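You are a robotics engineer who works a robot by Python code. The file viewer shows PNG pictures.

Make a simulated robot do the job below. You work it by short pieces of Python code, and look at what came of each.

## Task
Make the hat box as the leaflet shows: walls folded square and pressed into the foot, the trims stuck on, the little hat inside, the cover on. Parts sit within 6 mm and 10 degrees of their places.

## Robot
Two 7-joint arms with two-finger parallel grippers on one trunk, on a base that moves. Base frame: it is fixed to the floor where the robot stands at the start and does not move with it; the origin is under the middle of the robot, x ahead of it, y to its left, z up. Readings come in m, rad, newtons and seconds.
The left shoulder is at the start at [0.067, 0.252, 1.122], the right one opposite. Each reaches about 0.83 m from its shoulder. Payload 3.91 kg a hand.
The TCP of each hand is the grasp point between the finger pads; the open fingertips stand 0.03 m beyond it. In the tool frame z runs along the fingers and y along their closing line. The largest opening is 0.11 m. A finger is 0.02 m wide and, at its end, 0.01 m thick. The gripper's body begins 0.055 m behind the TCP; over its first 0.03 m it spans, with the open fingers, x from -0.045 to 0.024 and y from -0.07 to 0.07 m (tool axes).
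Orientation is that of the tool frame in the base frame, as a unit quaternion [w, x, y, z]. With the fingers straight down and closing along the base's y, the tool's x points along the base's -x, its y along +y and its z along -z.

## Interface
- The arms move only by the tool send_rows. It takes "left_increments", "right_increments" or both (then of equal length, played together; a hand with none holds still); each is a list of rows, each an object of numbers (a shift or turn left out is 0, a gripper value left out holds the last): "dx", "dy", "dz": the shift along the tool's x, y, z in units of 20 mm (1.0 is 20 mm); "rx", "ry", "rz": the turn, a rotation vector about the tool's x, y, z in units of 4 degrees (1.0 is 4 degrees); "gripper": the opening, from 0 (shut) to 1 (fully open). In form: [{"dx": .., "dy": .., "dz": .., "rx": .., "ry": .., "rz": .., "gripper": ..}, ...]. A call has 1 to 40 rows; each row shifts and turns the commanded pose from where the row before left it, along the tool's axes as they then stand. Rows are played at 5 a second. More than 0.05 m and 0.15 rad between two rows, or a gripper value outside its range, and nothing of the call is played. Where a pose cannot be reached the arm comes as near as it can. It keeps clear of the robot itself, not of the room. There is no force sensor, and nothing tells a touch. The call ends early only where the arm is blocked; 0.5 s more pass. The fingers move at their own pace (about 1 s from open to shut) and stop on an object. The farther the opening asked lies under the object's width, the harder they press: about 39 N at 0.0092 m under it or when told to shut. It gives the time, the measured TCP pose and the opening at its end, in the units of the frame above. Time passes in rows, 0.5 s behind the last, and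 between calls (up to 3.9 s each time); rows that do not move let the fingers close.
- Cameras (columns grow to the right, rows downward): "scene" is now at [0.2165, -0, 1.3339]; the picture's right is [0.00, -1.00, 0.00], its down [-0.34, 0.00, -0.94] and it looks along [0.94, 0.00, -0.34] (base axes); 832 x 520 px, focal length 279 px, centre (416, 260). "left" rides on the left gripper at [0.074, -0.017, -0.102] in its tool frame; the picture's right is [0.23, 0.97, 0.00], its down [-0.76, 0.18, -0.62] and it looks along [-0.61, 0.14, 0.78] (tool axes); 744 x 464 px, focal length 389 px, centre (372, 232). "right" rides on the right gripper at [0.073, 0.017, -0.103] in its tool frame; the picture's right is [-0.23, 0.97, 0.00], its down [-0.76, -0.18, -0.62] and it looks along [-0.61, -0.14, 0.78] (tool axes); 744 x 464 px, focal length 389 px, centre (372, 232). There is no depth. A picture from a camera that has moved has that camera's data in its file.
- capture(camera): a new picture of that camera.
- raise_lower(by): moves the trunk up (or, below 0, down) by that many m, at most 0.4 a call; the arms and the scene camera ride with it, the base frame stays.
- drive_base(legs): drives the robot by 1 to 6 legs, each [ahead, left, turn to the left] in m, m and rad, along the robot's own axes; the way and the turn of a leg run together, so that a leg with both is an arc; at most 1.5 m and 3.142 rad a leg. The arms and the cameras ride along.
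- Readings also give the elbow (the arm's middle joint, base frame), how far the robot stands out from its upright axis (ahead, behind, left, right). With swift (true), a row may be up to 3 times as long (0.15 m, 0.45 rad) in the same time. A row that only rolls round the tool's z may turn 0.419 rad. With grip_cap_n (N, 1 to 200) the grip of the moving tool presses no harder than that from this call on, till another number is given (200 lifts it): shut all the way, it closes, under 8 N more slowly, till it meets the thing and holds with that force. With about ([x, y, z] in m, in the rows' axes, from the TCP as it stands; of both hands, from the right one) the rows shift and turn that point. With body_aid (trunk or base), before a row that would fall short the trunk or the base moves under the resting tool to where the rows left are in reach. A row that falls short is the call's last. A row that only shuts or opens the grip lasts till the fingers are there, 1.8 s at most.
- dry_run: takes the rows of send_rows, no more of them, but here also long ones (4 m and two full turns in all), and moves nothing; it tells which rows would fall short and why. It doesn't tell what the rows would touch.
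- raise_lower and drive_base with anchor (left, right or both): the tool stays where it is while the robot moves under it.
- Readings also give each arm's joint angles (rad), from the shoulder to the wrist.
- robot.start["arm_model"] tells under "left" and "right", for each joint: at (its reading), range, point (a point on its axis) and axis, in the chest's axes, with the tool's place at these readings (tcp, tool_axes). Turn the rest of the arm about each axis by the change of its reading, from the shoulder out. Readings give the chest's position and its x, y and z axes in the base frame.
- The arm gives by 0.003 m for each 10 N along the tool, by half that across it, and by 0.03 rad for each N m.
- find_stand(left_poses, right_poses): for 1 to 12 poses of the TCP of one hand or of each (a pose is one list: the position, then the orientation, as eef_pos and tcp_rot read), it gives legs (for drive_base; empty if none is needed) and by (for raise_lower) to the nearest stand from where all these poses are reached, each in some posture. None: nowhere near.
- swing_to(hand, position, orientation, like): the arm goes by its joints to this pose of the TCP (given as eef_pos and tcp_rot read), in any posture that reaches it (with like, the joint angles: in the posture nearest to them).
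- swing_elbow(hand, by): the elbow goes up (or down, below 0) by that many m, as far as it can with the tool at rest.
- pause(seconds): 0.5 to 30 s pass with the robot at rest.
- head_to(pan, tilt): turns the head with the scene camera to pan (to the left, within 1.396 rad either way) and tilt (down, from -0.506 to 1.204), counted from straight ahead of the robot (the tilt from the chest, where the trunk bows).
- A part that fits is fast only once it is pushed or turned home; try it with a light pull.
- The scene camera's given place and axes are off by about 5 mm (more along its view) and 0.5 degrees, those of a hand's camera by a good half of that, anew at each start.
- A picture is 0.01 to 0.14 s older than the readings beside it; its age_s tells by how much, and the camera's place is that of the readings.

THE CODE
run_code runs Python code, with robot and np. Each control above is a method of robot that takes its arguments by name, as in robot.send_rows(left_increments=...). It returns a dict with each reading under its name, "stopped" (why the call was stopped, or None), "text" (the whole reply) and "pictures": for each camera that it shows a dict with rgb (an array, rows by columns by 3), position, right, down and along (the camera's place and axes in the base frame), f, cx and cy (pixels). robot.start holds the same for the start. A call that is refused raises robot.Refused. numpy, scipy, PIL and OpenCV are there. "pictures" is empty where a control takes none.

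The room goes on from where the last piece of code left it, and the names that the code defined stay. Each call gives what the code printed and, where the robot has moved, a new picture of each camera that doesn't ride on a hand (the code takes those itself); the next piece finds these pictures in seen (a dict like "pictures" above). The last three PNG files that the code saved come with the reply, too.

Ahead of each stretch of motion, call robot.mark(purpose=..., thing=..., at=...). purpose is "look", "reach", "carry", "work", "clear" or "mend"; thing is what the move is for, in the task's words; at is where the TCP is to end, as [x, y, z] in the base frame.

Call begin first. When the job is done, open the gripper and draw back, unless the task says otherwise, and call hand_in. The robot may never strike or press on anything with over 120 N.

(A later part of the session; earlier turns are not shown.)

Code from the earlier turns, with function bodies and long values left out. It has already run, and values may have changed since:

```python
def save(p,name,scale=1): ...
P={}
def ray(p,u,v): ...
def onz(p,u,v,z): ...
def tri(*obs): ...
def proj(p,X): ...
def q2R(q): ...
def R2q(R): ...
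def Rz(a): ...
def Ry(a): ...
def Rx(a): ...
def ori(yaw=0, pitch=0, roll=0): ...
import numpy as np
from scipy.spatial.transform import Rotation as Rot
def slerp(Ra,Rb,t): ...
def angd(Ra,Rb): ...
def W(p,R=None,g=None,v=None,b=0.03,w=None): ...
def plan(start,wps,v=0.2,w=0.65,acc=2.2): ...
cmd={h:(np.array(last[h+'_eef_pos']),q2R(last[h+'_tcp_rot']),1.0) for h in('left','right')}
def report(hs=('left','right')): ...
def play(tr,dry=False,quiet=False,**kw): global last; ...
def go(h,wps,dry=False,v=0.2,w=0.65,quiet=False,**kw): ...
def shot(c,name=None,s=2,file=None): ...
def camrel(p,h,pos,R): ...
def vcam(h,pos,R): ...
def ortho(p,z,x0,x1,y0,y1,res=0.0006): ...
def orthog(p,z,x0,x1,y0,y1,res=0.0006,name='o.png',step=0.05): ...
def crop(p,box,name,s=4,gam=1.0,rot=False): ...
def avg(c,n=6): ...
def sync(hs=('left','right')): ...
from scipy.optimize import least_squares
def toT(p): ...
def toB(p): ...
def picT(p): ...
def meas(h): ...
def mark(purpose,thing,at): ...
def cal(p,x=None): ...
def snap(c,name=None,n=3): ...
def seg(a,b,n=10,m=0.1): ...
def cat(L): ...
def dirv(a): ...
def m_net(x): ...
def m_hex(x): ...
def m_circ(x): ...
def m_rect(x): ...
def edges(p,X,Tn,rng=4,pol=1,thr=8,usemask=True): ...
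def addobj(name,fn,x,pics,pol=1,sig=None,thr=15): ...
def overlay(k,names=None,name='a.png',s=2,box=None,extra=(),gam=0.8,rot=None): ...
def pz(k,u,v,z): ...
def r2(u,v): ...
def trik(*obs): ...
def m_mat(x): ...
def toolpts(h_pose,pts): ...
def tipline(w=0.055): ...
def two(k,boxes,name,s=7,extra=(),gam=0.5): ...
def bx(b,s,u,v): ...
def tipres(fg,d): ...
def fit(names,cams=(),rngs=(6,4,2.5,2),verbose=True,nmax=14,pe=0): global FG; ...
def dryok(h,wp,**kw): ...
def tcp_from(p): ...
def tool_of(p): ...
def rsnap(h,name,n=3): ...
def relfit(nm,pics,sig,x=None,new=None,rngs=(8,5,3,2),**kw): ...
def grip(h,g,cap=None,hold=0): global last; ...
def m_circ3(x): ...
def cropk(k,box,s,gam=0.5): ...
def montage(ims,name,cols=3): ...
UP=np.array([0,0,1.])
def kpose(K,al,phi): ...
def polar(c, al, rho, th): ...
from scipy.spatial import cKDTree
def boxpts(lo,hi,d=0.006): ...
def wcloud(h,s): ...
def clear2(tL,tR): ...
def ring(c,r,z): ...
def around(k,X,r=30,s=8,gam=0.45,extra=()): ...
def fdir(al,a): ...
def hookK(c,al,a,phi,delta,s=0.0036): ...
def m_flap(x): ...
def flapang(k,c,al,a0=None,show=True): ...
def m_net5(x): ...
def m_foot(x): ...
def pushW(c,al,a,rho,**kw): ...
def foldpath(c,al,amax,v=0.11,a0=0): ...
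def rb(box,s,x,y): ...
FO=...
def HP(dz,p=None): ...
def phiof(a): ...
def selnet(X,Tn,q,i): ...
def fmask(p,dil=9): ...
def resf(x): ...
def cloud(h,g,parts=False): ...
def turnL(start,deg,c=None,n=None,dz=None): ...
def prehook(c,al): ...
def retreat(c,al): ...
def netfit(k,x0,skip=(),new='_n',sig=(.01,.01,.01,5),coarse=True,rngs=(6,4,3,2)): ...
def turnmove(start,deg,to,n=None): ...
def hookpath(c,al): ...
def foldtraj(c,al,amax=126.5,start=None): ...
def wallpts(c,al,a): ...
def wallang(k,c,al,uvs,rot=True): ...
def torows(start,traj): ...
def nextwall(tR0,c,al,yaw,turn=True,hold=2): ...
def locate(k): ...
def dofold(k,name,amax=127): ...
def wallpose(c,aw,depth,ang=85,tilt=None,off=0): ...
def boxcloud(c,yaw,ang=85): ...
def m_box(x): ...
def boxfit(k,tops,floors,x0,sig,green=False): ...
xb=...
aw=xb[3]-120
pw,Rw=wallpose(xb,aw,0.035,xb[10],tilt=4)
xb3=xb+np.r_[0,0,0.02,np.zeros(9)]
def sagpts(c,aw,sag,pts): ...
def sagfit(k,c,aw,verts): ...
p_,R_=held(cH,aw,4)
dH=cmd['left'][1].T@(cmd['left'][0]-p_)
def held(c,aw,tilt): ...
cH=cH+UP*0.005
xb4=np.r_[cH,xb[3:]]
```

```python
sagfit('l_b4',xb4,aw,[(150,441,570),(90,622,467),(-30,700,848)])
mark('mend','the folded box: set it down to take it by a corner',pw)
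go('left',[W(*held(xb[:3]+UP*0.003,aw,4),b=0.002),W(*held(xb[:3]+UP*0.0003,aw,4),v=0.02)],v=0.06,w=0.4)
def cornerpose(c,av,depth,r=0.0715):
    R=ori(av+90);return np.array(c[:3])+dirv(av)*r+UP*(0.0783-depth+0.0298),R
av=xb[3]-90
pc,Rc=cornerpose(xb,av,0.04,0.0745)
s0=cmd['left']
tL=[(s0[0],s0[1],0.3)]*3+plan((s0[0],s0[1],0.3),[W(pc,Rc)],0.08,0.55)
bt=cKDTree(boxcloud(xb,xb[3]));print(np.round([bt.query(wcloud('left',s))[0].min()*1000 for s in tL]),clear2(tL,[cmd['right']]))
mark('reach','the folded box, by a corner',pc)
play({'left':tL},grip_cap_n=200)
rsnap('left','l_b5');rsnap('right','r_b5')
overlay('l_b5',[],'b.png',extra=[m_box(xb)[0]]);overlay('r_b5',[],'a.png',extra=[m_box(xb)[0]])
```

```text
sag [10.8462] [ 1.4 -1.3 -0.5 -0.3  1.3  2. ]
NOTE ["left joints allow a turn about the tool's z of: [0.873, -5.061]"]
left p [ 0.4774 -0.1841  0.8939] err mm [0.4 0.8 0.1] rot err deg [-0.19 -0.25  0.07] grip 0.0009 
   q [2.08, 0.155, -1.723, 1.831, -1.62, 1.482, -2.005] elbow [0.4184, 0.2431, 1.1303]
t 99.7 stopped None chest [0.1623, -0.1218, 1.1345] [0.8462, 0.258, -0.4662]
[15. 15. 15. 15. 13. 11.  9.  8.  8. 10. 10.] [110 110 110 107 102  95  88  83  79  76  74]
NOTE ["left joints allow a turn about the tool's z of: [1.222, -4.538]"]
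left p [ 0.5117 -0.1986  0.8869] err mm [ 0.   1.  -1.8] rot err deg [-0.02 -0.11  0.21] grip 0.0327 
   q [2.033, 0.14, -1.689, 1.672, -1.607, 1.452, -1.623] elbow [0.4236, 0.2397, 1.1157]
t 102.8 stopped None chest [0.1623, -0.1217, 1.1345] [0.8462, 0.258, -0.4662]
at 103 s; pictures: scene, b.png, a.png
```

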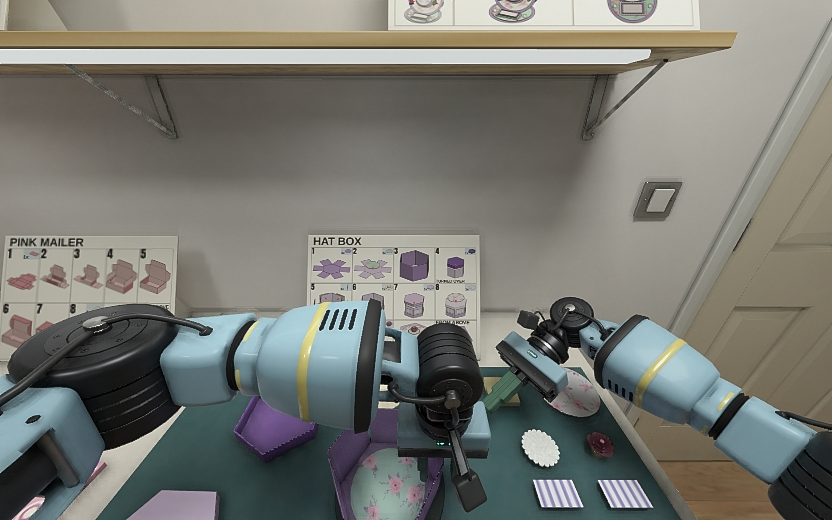

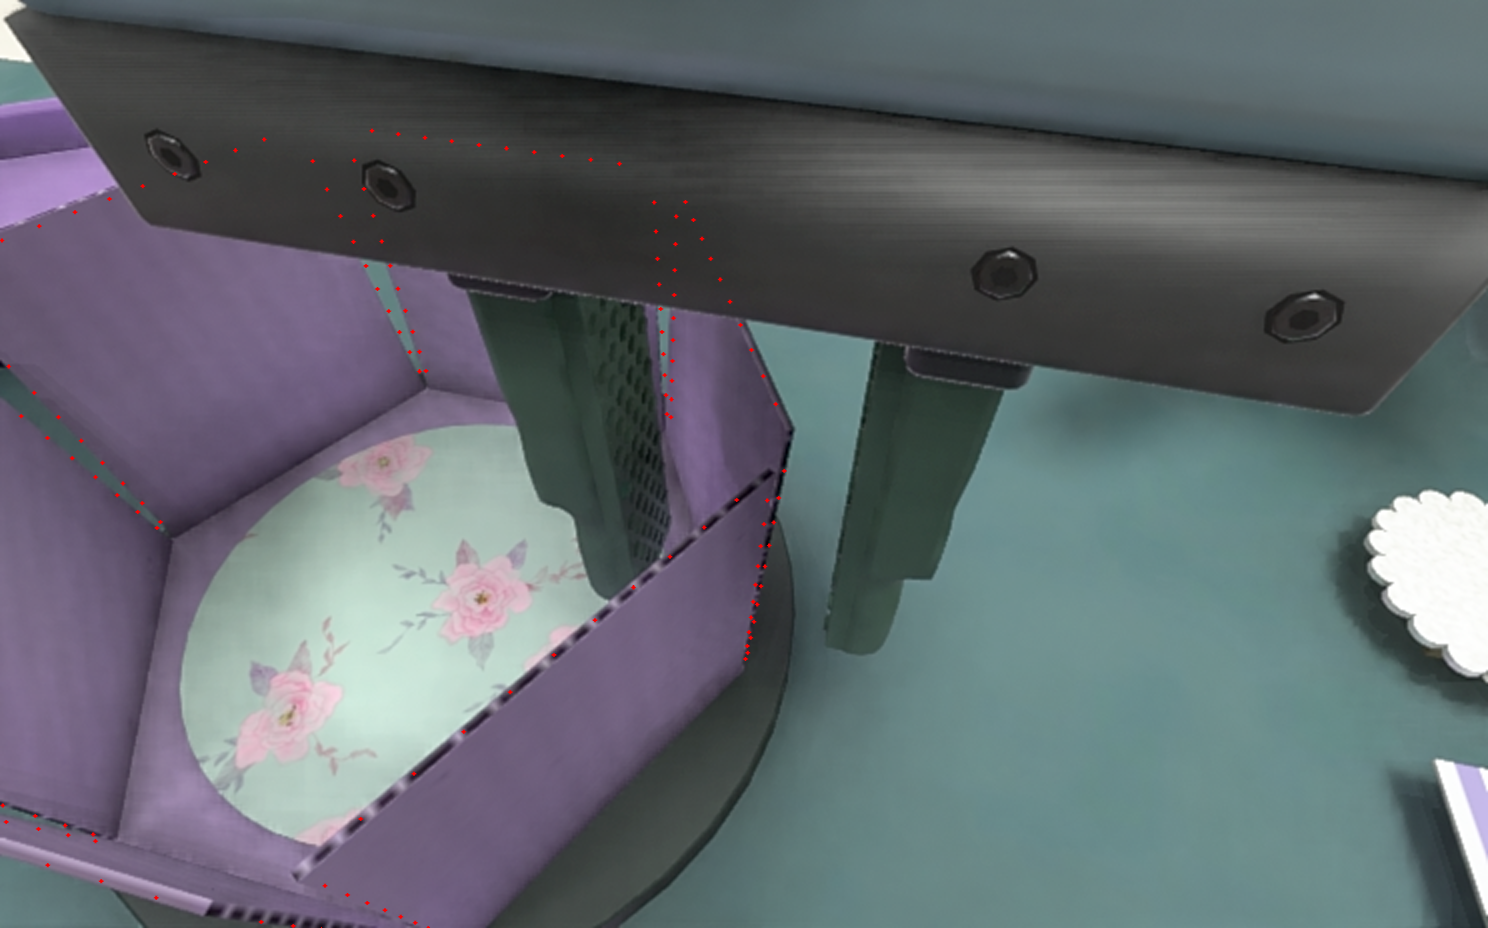

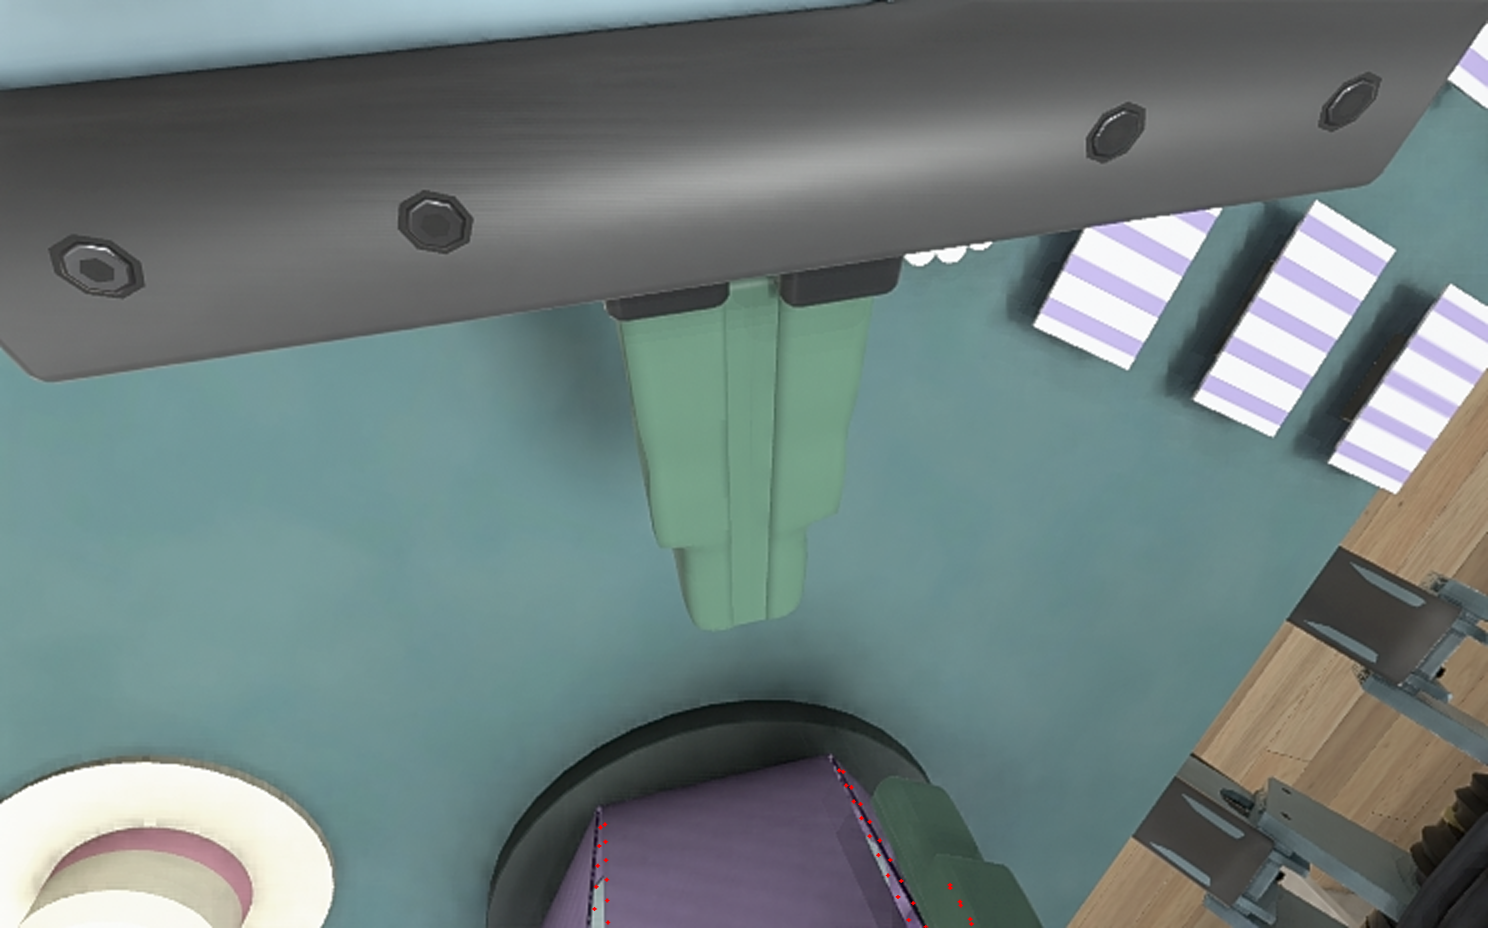

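```python
xb=boxfit('l_b5',[(4,-1,297,879),(4,1,774,471),(5,-1,792,431)],[(0,426,388),(1,173,539),(2,119,838),(4,743,670)],xb,[.005,.005,.002,3,.1,.1]+[3]*6)
av=xb[3]-90
pc,Rc=cornerpose(xb,av,0.04,0.072)
mark('reach','the folded box, by a corner',pc)
go('left',[W(pc,Rc,g=0.16)],v=0.03,quiet=True)
grip('left',0.0,cap=10)
mark('carry','the folded box',[0.596,0.023,0.89])
go('left',[W(pc+UP*0.015)],v=0.04)
rsnap('left','l_b6');rsnap('right','r_b6');xb6=xb+np.r_[0,0,0.015,np.zeros(9)];xb6[10:]=90
overlay('l_b6',[],'b.png',extra=[m_box(xb6)[0]]);overlay('r_b6',[],'a.png',extra=[m_box(xb6)[0]])
```

```text
[ 0.5135 -0.1246  0.8213 -1.1963  0.1055  0.0704 84.5779 81.3931 85.7086 84.6284 85.2201 84.3771] 
 res [ 0.3  0.1 -0.5  0.1 -0.1 -0.6 -1.1 -0.  -0.9 -0.1  0.4 -1.3  1.3  2. ]
NOTE ["left joints allow a turn about the tool's z of: [1.222, -4.538]"]
left grip 0.0059 t 104.5 None
NOTE ["left joints allow a turn about the tool's z of: [1.222, -4.538]"]
left p [ 0.5117 -0.1961  0.9036] err mm [-0.2  0.5 -0.8] rot err deg [ 0.1  -0.13  0.18] grip 0.0057 
   q [2.059, 0.15, -1.667, 1.684, -1.581, 1.478, -1.621] elbow [0.419, 0.2377, 1.1249]
t 105.8 stopped None chest [0.1623, -0.1218, 1.1345] [0.8462, 0.258, -0.4662]
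at 106 s; pictures: scene, b.png, a.png
```

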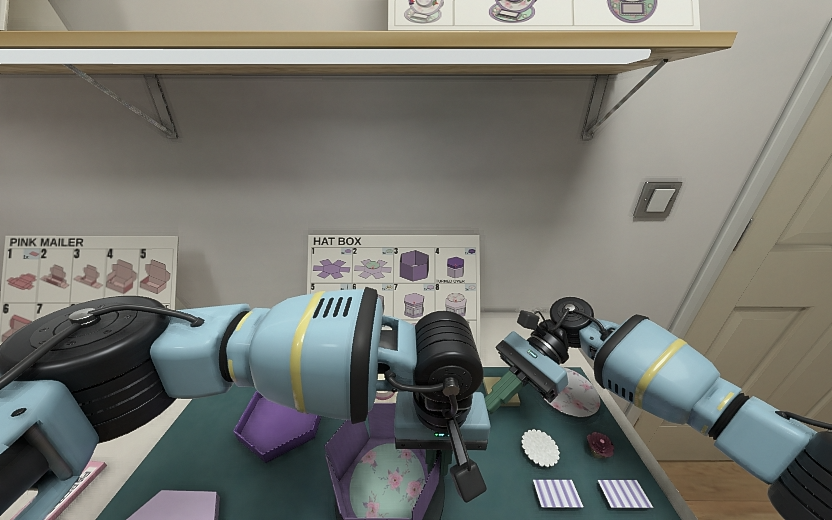

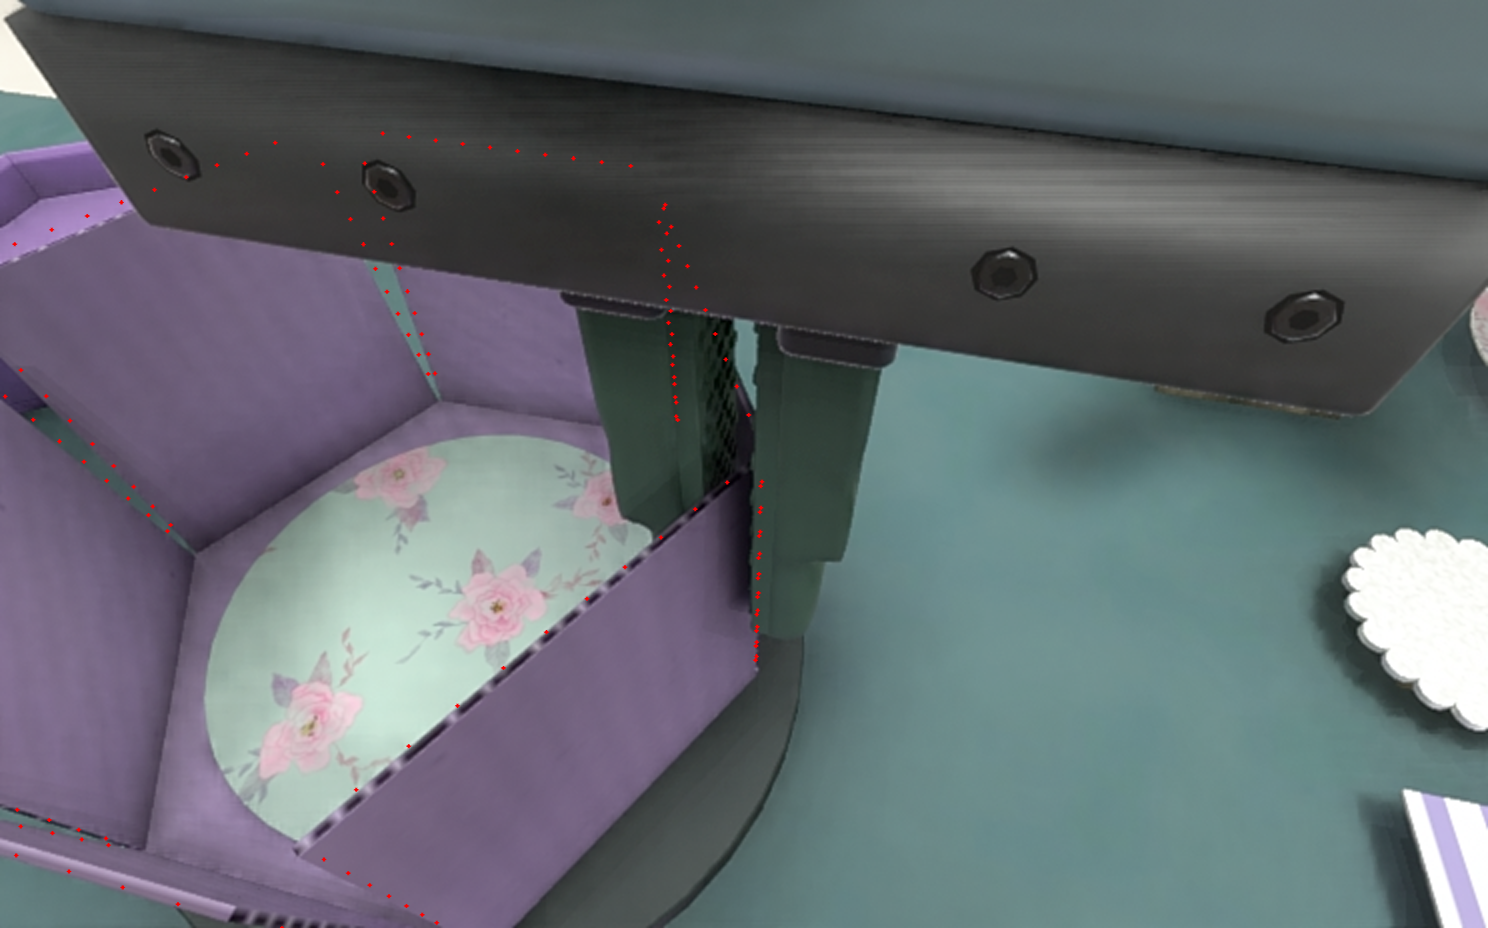

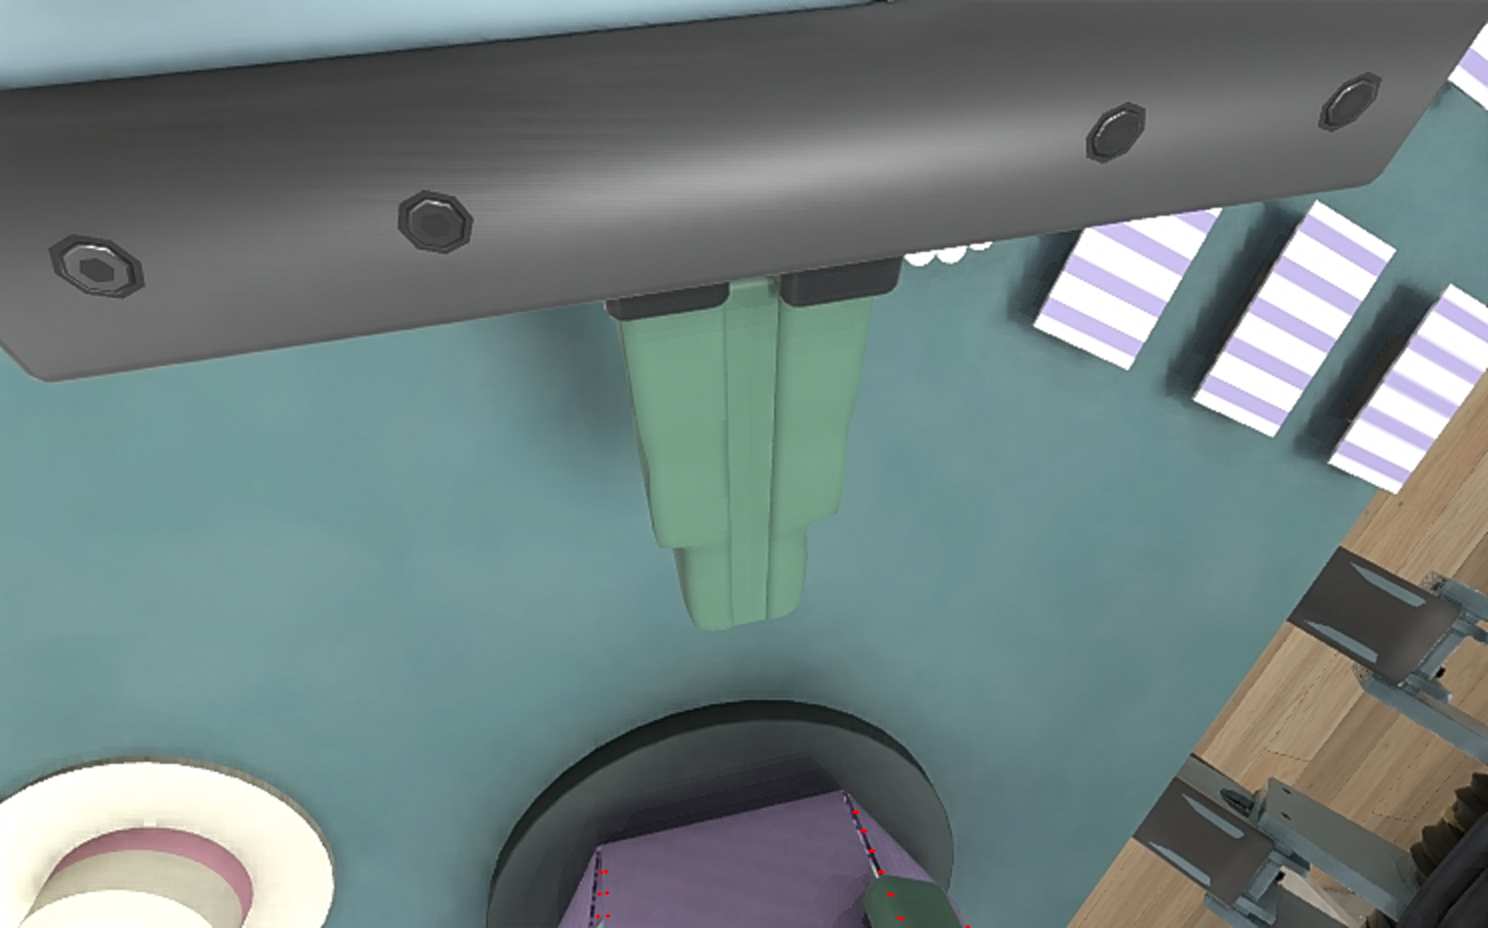

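```python
xb6=boxfit('l_b6',[(4,-1,297,853)],[(0,441,402),(1,196,553),(2,146,849),(4,757,672)],xb6,[.005,.005,.003,3,3,3]+[2]*6)
def resf(x):
    cx,cy,yaw,ao,zt,zb,ai,zi,zc_,d1,d2,d3=x;R=[]
    for k,b,kind,pts in FO:
        a,z={'top':(ao,zt),'bot':(ao,zb),'in':(ai,zi),'ch':(ai,zc_)}[kind]
        for az,u,v in pts:
            X=np.array([cx,cy,z])+dirv(az+yaw)*a/np.cos(np.pi/6)+(np.array([d1,d2,d3]) if k=='left1' else 0)
            R.append(proj(cal(P[k]),X)-rb(b,8,u,v))
    return np.concatenate(R+[np.array([d1,d2,d3])/0.003,[(zi-zb-0.0015)/0.001,(zb-0.8088)/0.0003]])
FO2=FO+[('left0',(375,115,510,250),'top',[(az,(u+.5)*8/9-.5,(v+.5)*8/9-.5) for az,u,v in[(0,648,104),(60,170,342),(120,105,820),(180,622,1065),(240,1137,745),(300,1105,284)]])]
FO=FO2
s=least_squares(resf,[.63,.087,0,.0695,.8355,.813,.067,.8145,.83,0,0,0],x_scale=[.001,.001,1]+[.001]*9);print(s.x,np.round(s.fun,1));foot=s.x.copy()
def boxpose(x): return x[:3].copy(),Rx(x[4])@Ry(x[5])@Rz(x[3])
def inhand(h,x):
    p,R=boxpose(x);return cmd[h][1].T@(p-cmd[h][0]),cmd[h][1].T@R
def handfor(rel,p,R):
    Rh=R@rel[1].T;return np.asarray(p)-Rh@rel[0],Rh
rel=inhand('left',xb6)
yawF=foot[2]-30
pa,Ra=handfor(rel,[foot[0],foot[1],foot[4]+0.0012+0.008],Rz(yawF));print(pa,Ra[:,2])
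wp=[W(cmd['left'][0]+[0.01,0.03,0.02],b=0.02),W(pa+[-0.012,-0.02,0.012],Ra,b=0.02),W(pa)]
dryok('left',wp)
```

```text
[ 0.5136 -0.1249  0.8342 -1.0646 -1.0667  0.0705 84.5779 81.3931 85.7086 84.6284 88.7381 90.    ] 
 res [-0.1  0.1 -0.8  1.1 -0.4 -0.   0.3 -1.   0.9  0.1]
[ 0.6334  0.0845  0.9697  0.0693  0.8313  0.8087  0.0668  0.811   0.8269 -0.001  -0.0001 -0.0009] [-0.2  0.4 -0.2  0.1 -0.1 -0.1  0.1 -0.7 -0.7 -0.6 -0.   0.3 -0.2  0.3 -0.7  0.4  0.2 -0.3 -0.3 -0.5 -0.1  0.1 -0.6 -0.3  0.2 -0.1 -0.3 -0.1  0.1
 -0.2 -0.2 -0.3  0.  -0.  -0.2  0.2 -0.3  0.9  0.4 -0.4  0.5  0.1  0.7 -0.   0.3  0.3  0.1 -0.   0.9  0.7  0.6 -0.   0.8  0.6 -0.3 -0.  -0.3  0.8
 -0.2]
[0.5977 0.0208 0.9094] [ 0.0098  0.0159 -0.9998]
9 rows; dry: every row is in reach
at 106 s; pictures: scene
```

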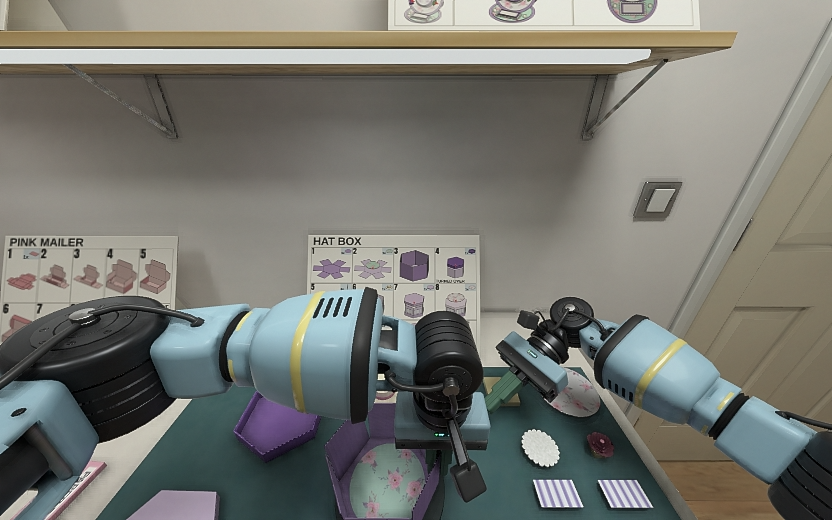

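```python
mark('carry','the folded box, to the foot',pa-UP*0.028)
go('left',wp,v=0.16,w=0.5)
rsnap('left','l_b7');snap('scene','s_b7')
def boxx(h,rel,x):
    p=cmd[h][0]+cmd[h][1]@rel[0];R=cmd[h][1]@rel[1];e=Rot.from_matrix(R).as_euler('XYZ',degrees=True)
    y=np.array(x,float);y[:3]=p;y[3]=e[2];y[4]=e[0];y[5]=e[1];return y
xb7=boxx('left',rel,xb6)
def footpts(f,z=None,a=None): return m_hex([f[0],f[1],f[4] if z is None else z,f[2]+30,f[3] if a is None else a])[0]
overlay('l_b7',[],'b.png',extra=[m_box(xb7)[0],footpts(foot),footpts(foot,foot[5])])
overlay('s_b7',[],'a.png',6,(170,300,400,500),extra=[footpts(foot),footpts(foot,foot[5])])
```

```text
NOTE ["left joints allow a turn about the tool's z of: [0.349, -5.585]"]
left p [0.5972 0.0213 0.9079] err mm [-0.5  0.5 -1.5] rot err deg [-0.11  0.1   0.23] grip 0.0062 
   q [2.066, 0.66, -1.682, 1.707, -1.587, 1.477, -2.599] elbow [0.3232, 0.3795, 1.1293]
t 108.2 stopped None chest [0.1619, -0.1218, 1.1369] [0.8484, 0.2587, -0.4619]
at 108 s; pictures: scene, b.png, a.png
```

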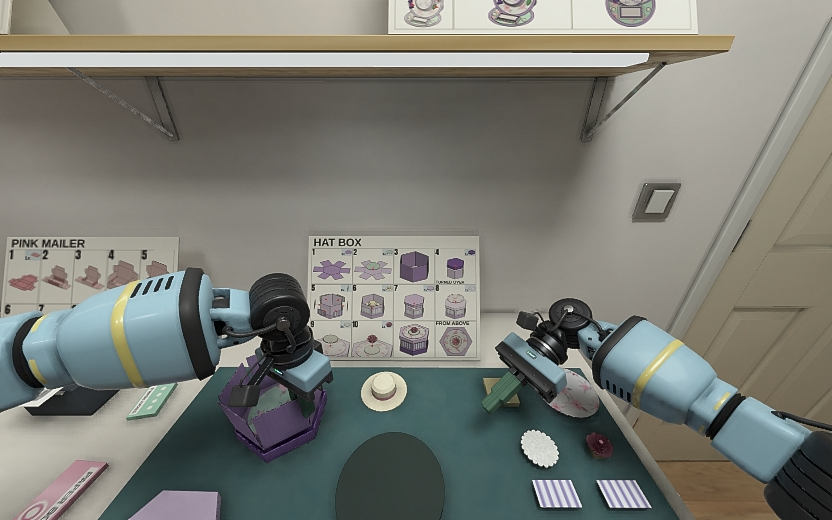

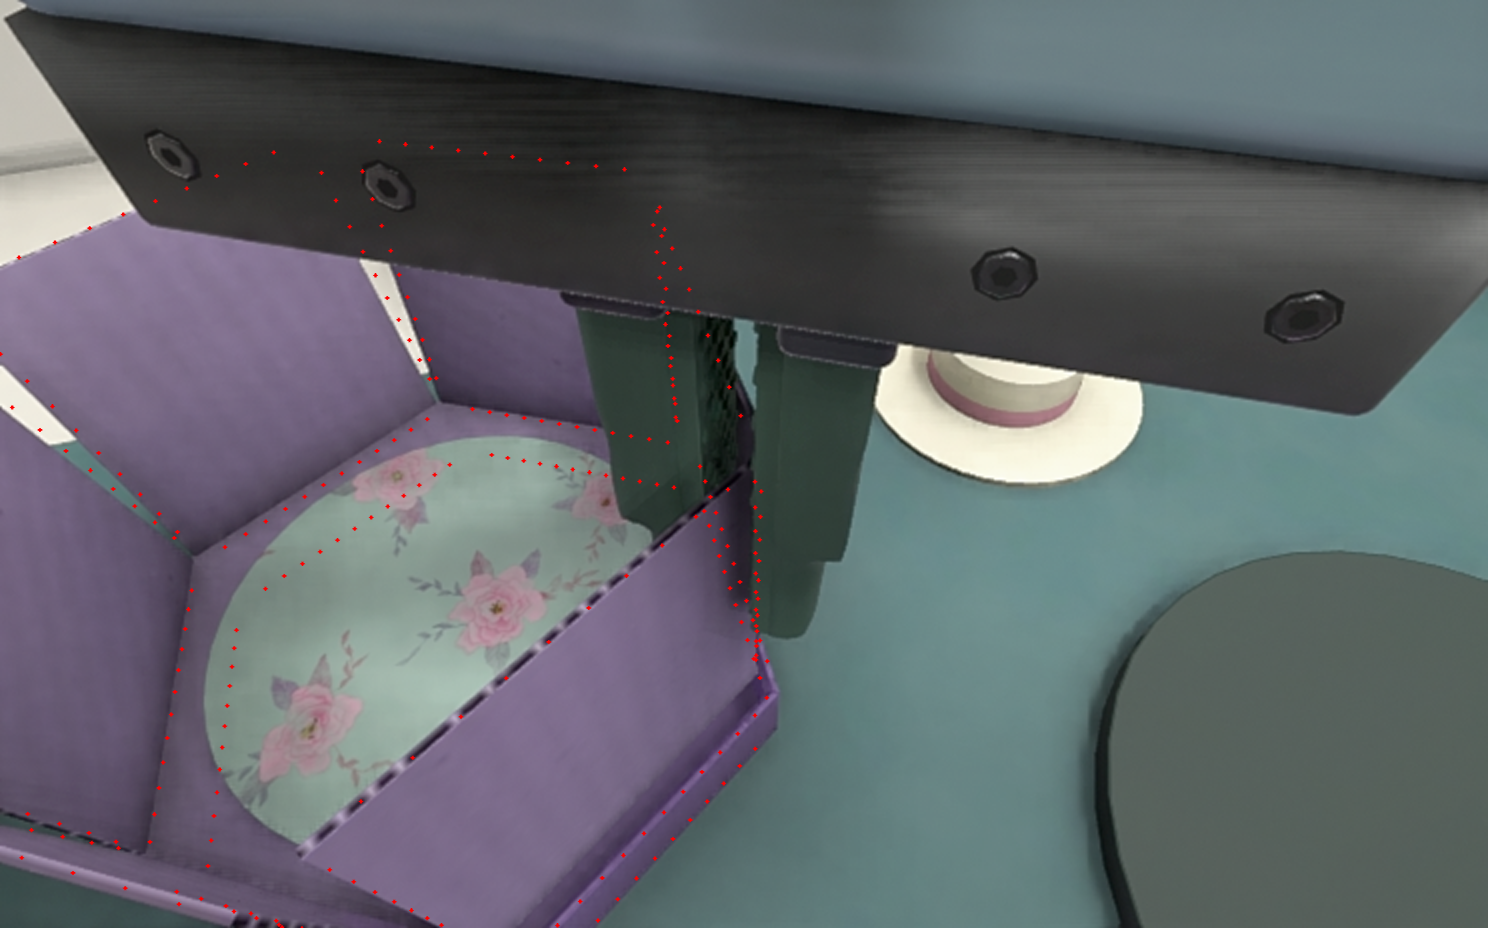

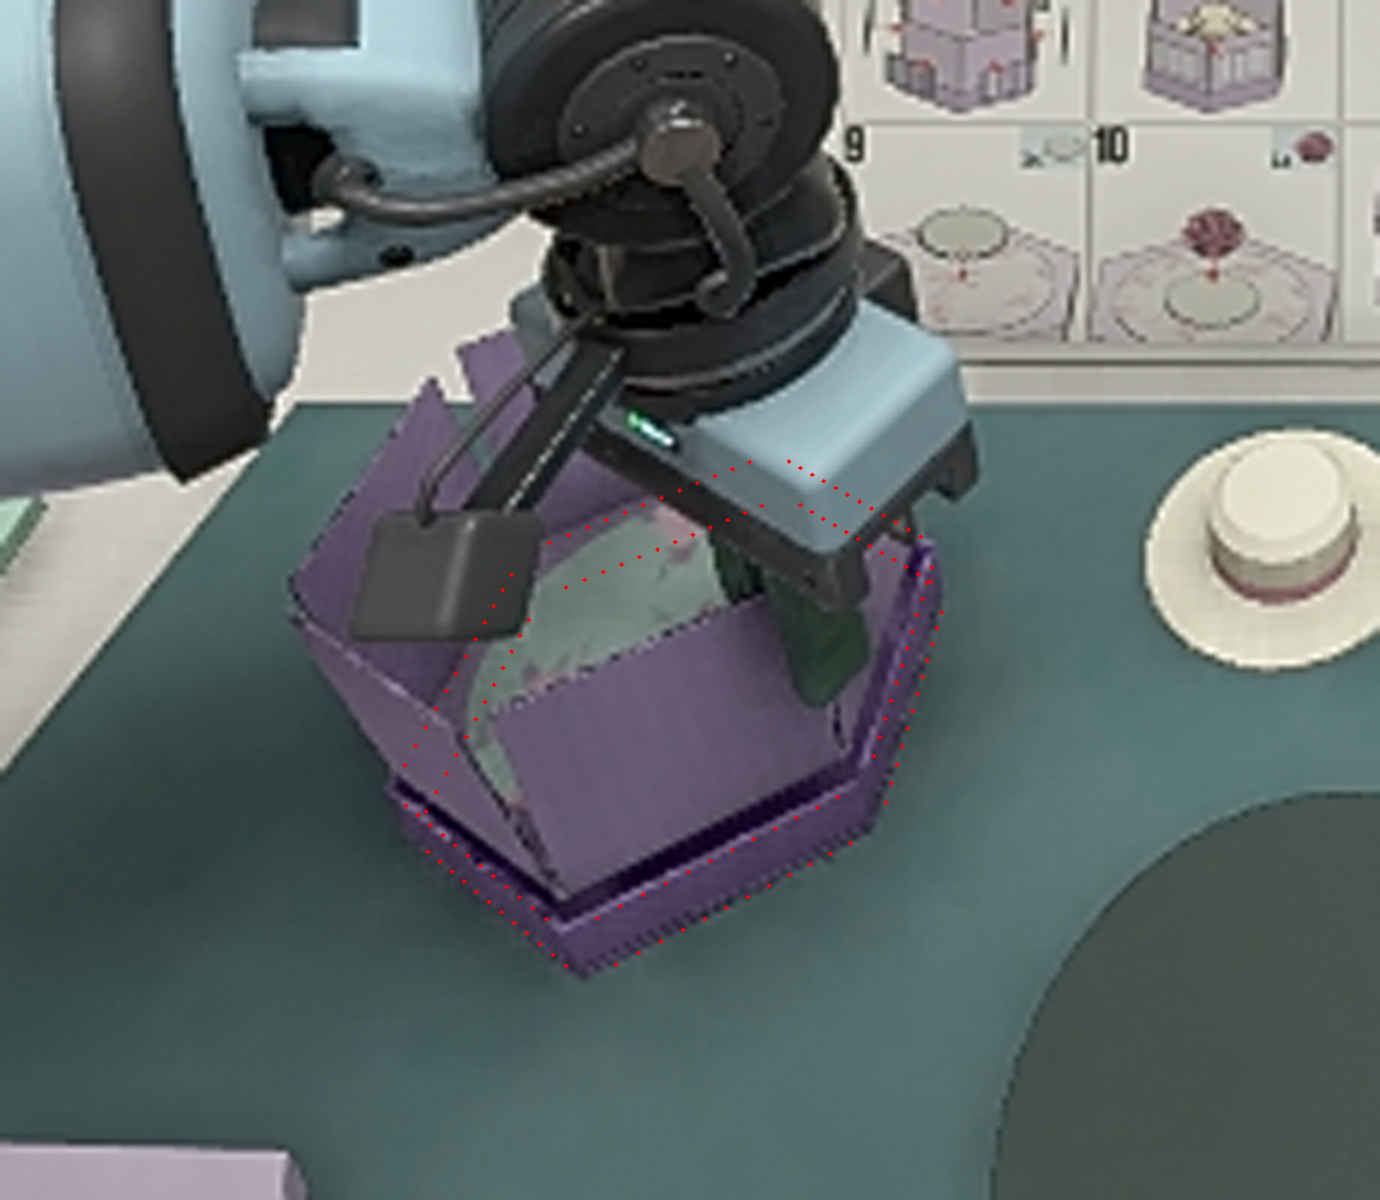

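```python
pb=pa+[0,0.0004,-0.015]
mark('work','the box: into the foot',pa-UP*0.028)
go('left',[W(pb)],v=0.025)
rsnap('left','l_b8');snap('scene','s_b8')
xb8=boxx('left',rel,xb6)
overlay('l_b8',[],'b.png',extra=[m_box(xb8)[0]])
overlay('s_b8',[],'a.png',6,(170,300,400,500),extra=[footpts(foot,foot[5])])
```

```text
NOTE ["left joints allow a turn about the tool's z of: [0.349, -5.585]"]
left p [0.5981 0.0219 0.8925] err mm [ 0.4  0.6 -1.9] rot err deg [-0.01  0.05  0.1 ] grip 0.0062 
   q [2.042, 0.658, -1.693, 1.703, -1.611, 1.454, -2.599] elbow [0.3219, 0.3773, 1.1197]
t 109.7 stopped None chest [0.1618, -0.122, 1.1369] [0.8484, 0.2587, -0.4618]
at 110 s; pictures: scene, b.png, a.png
```

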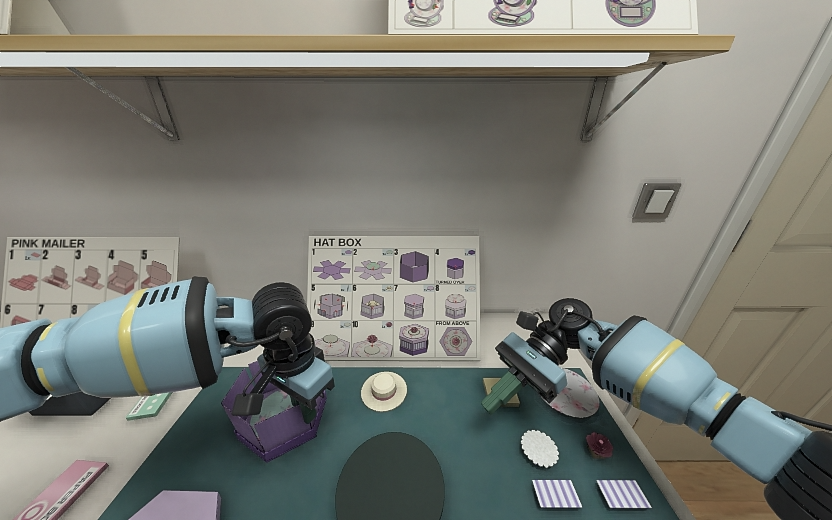

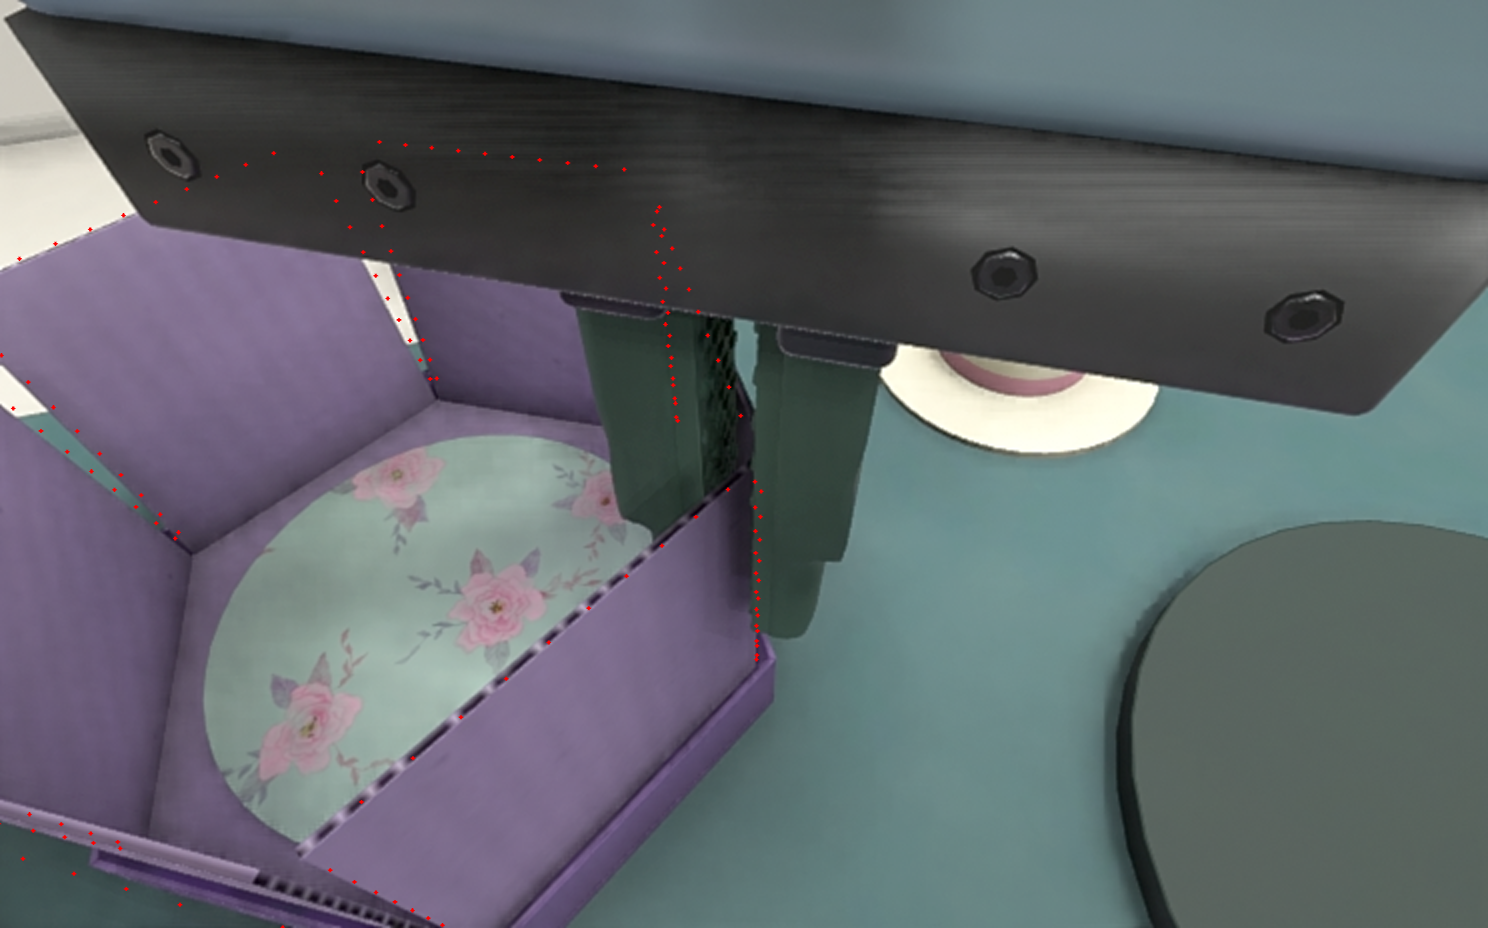

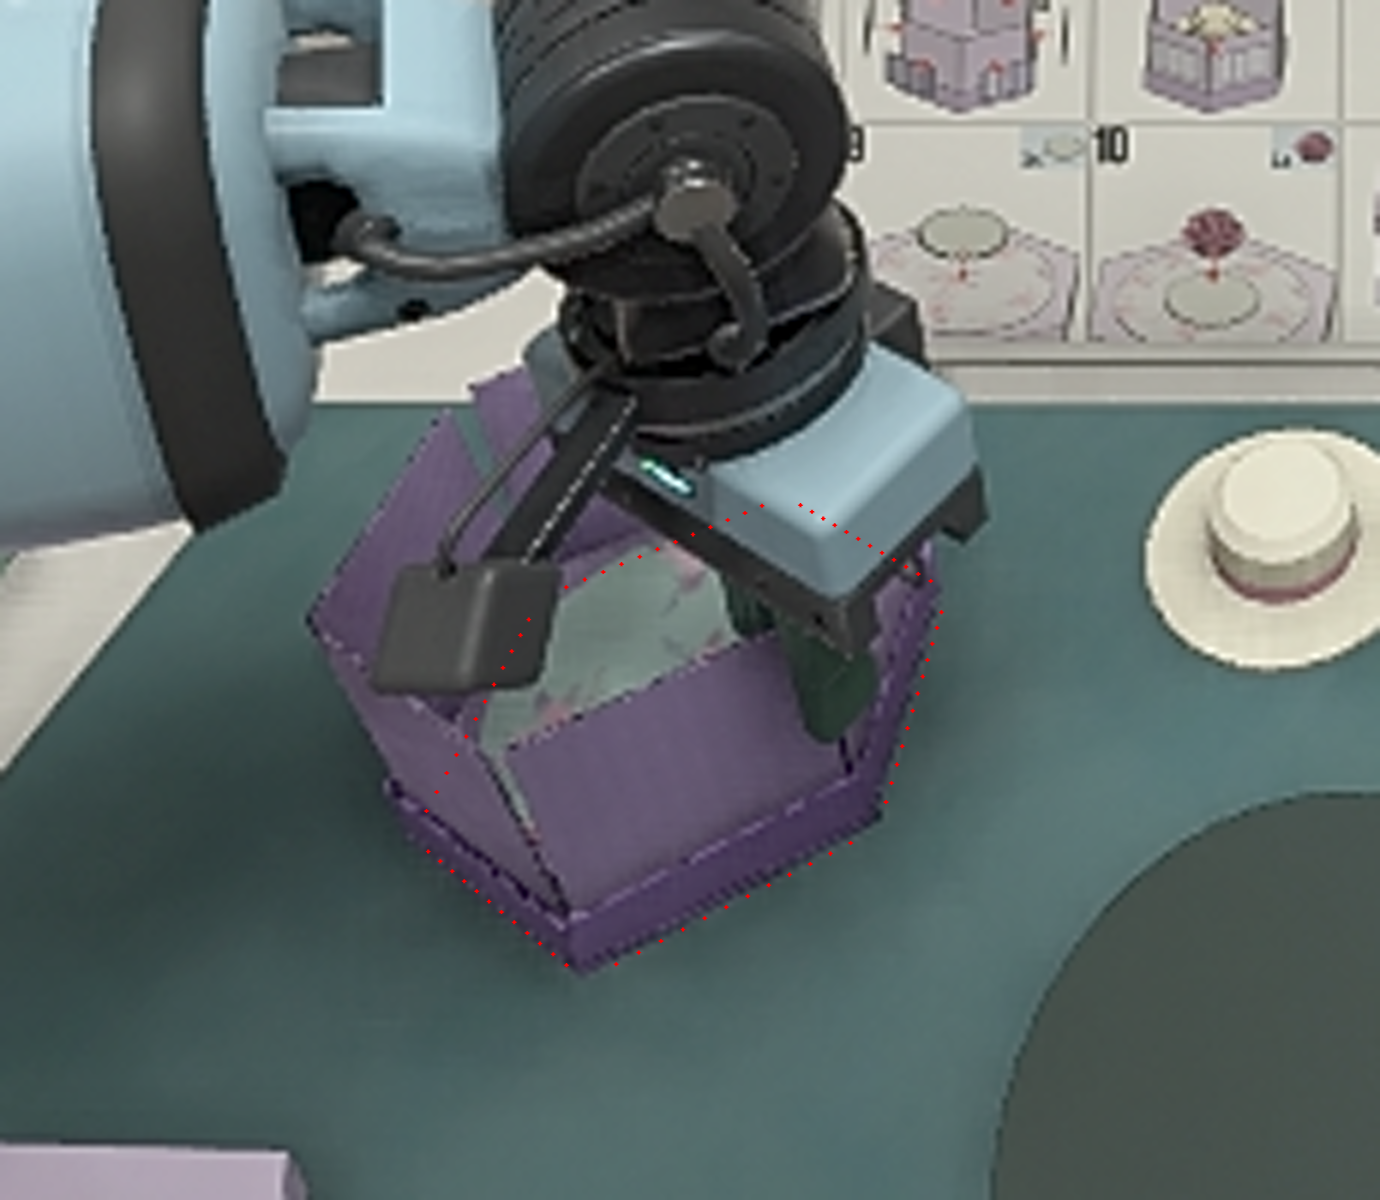

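```python
pd=pa+[0,0.0004,-0.0298]
mark('work','the box: into the foot',pd)
go('left',[W(pd)],v=0.025)
rsnap('left','l_b9');snap('scene','s_b9')
xb9=boxx('left',rel,xb6)
overlay('l_b9',[],'b.png',extra=[m_box(xb9)[0]])
overlay('s_b9',[],'a.png',6,(170,300,400,500),extra=[footpts(foot,foot[5])])
```

```text
NOTE ["left joints allow a turn about the tool's z of: [0.349, -5.585]"]
left p [0.5983 0.0213 0.8812] err mm [0.6 0.1 1.6] rot err deg [ 0.37 -0.23 -0.01] grip 0.0062 
   q [2.023, 0.654, -1.703, 1.702, -1.635, 1.438, -2.594] elbow [0.3215, 0.3771, 1.1188]
t 111.0 stopped None chest [0.1616, -0.1221, 1.1371] [0.8486, 0.2588, -0.4614]
at 111 s; pictures: scene, b.png, a.png
```

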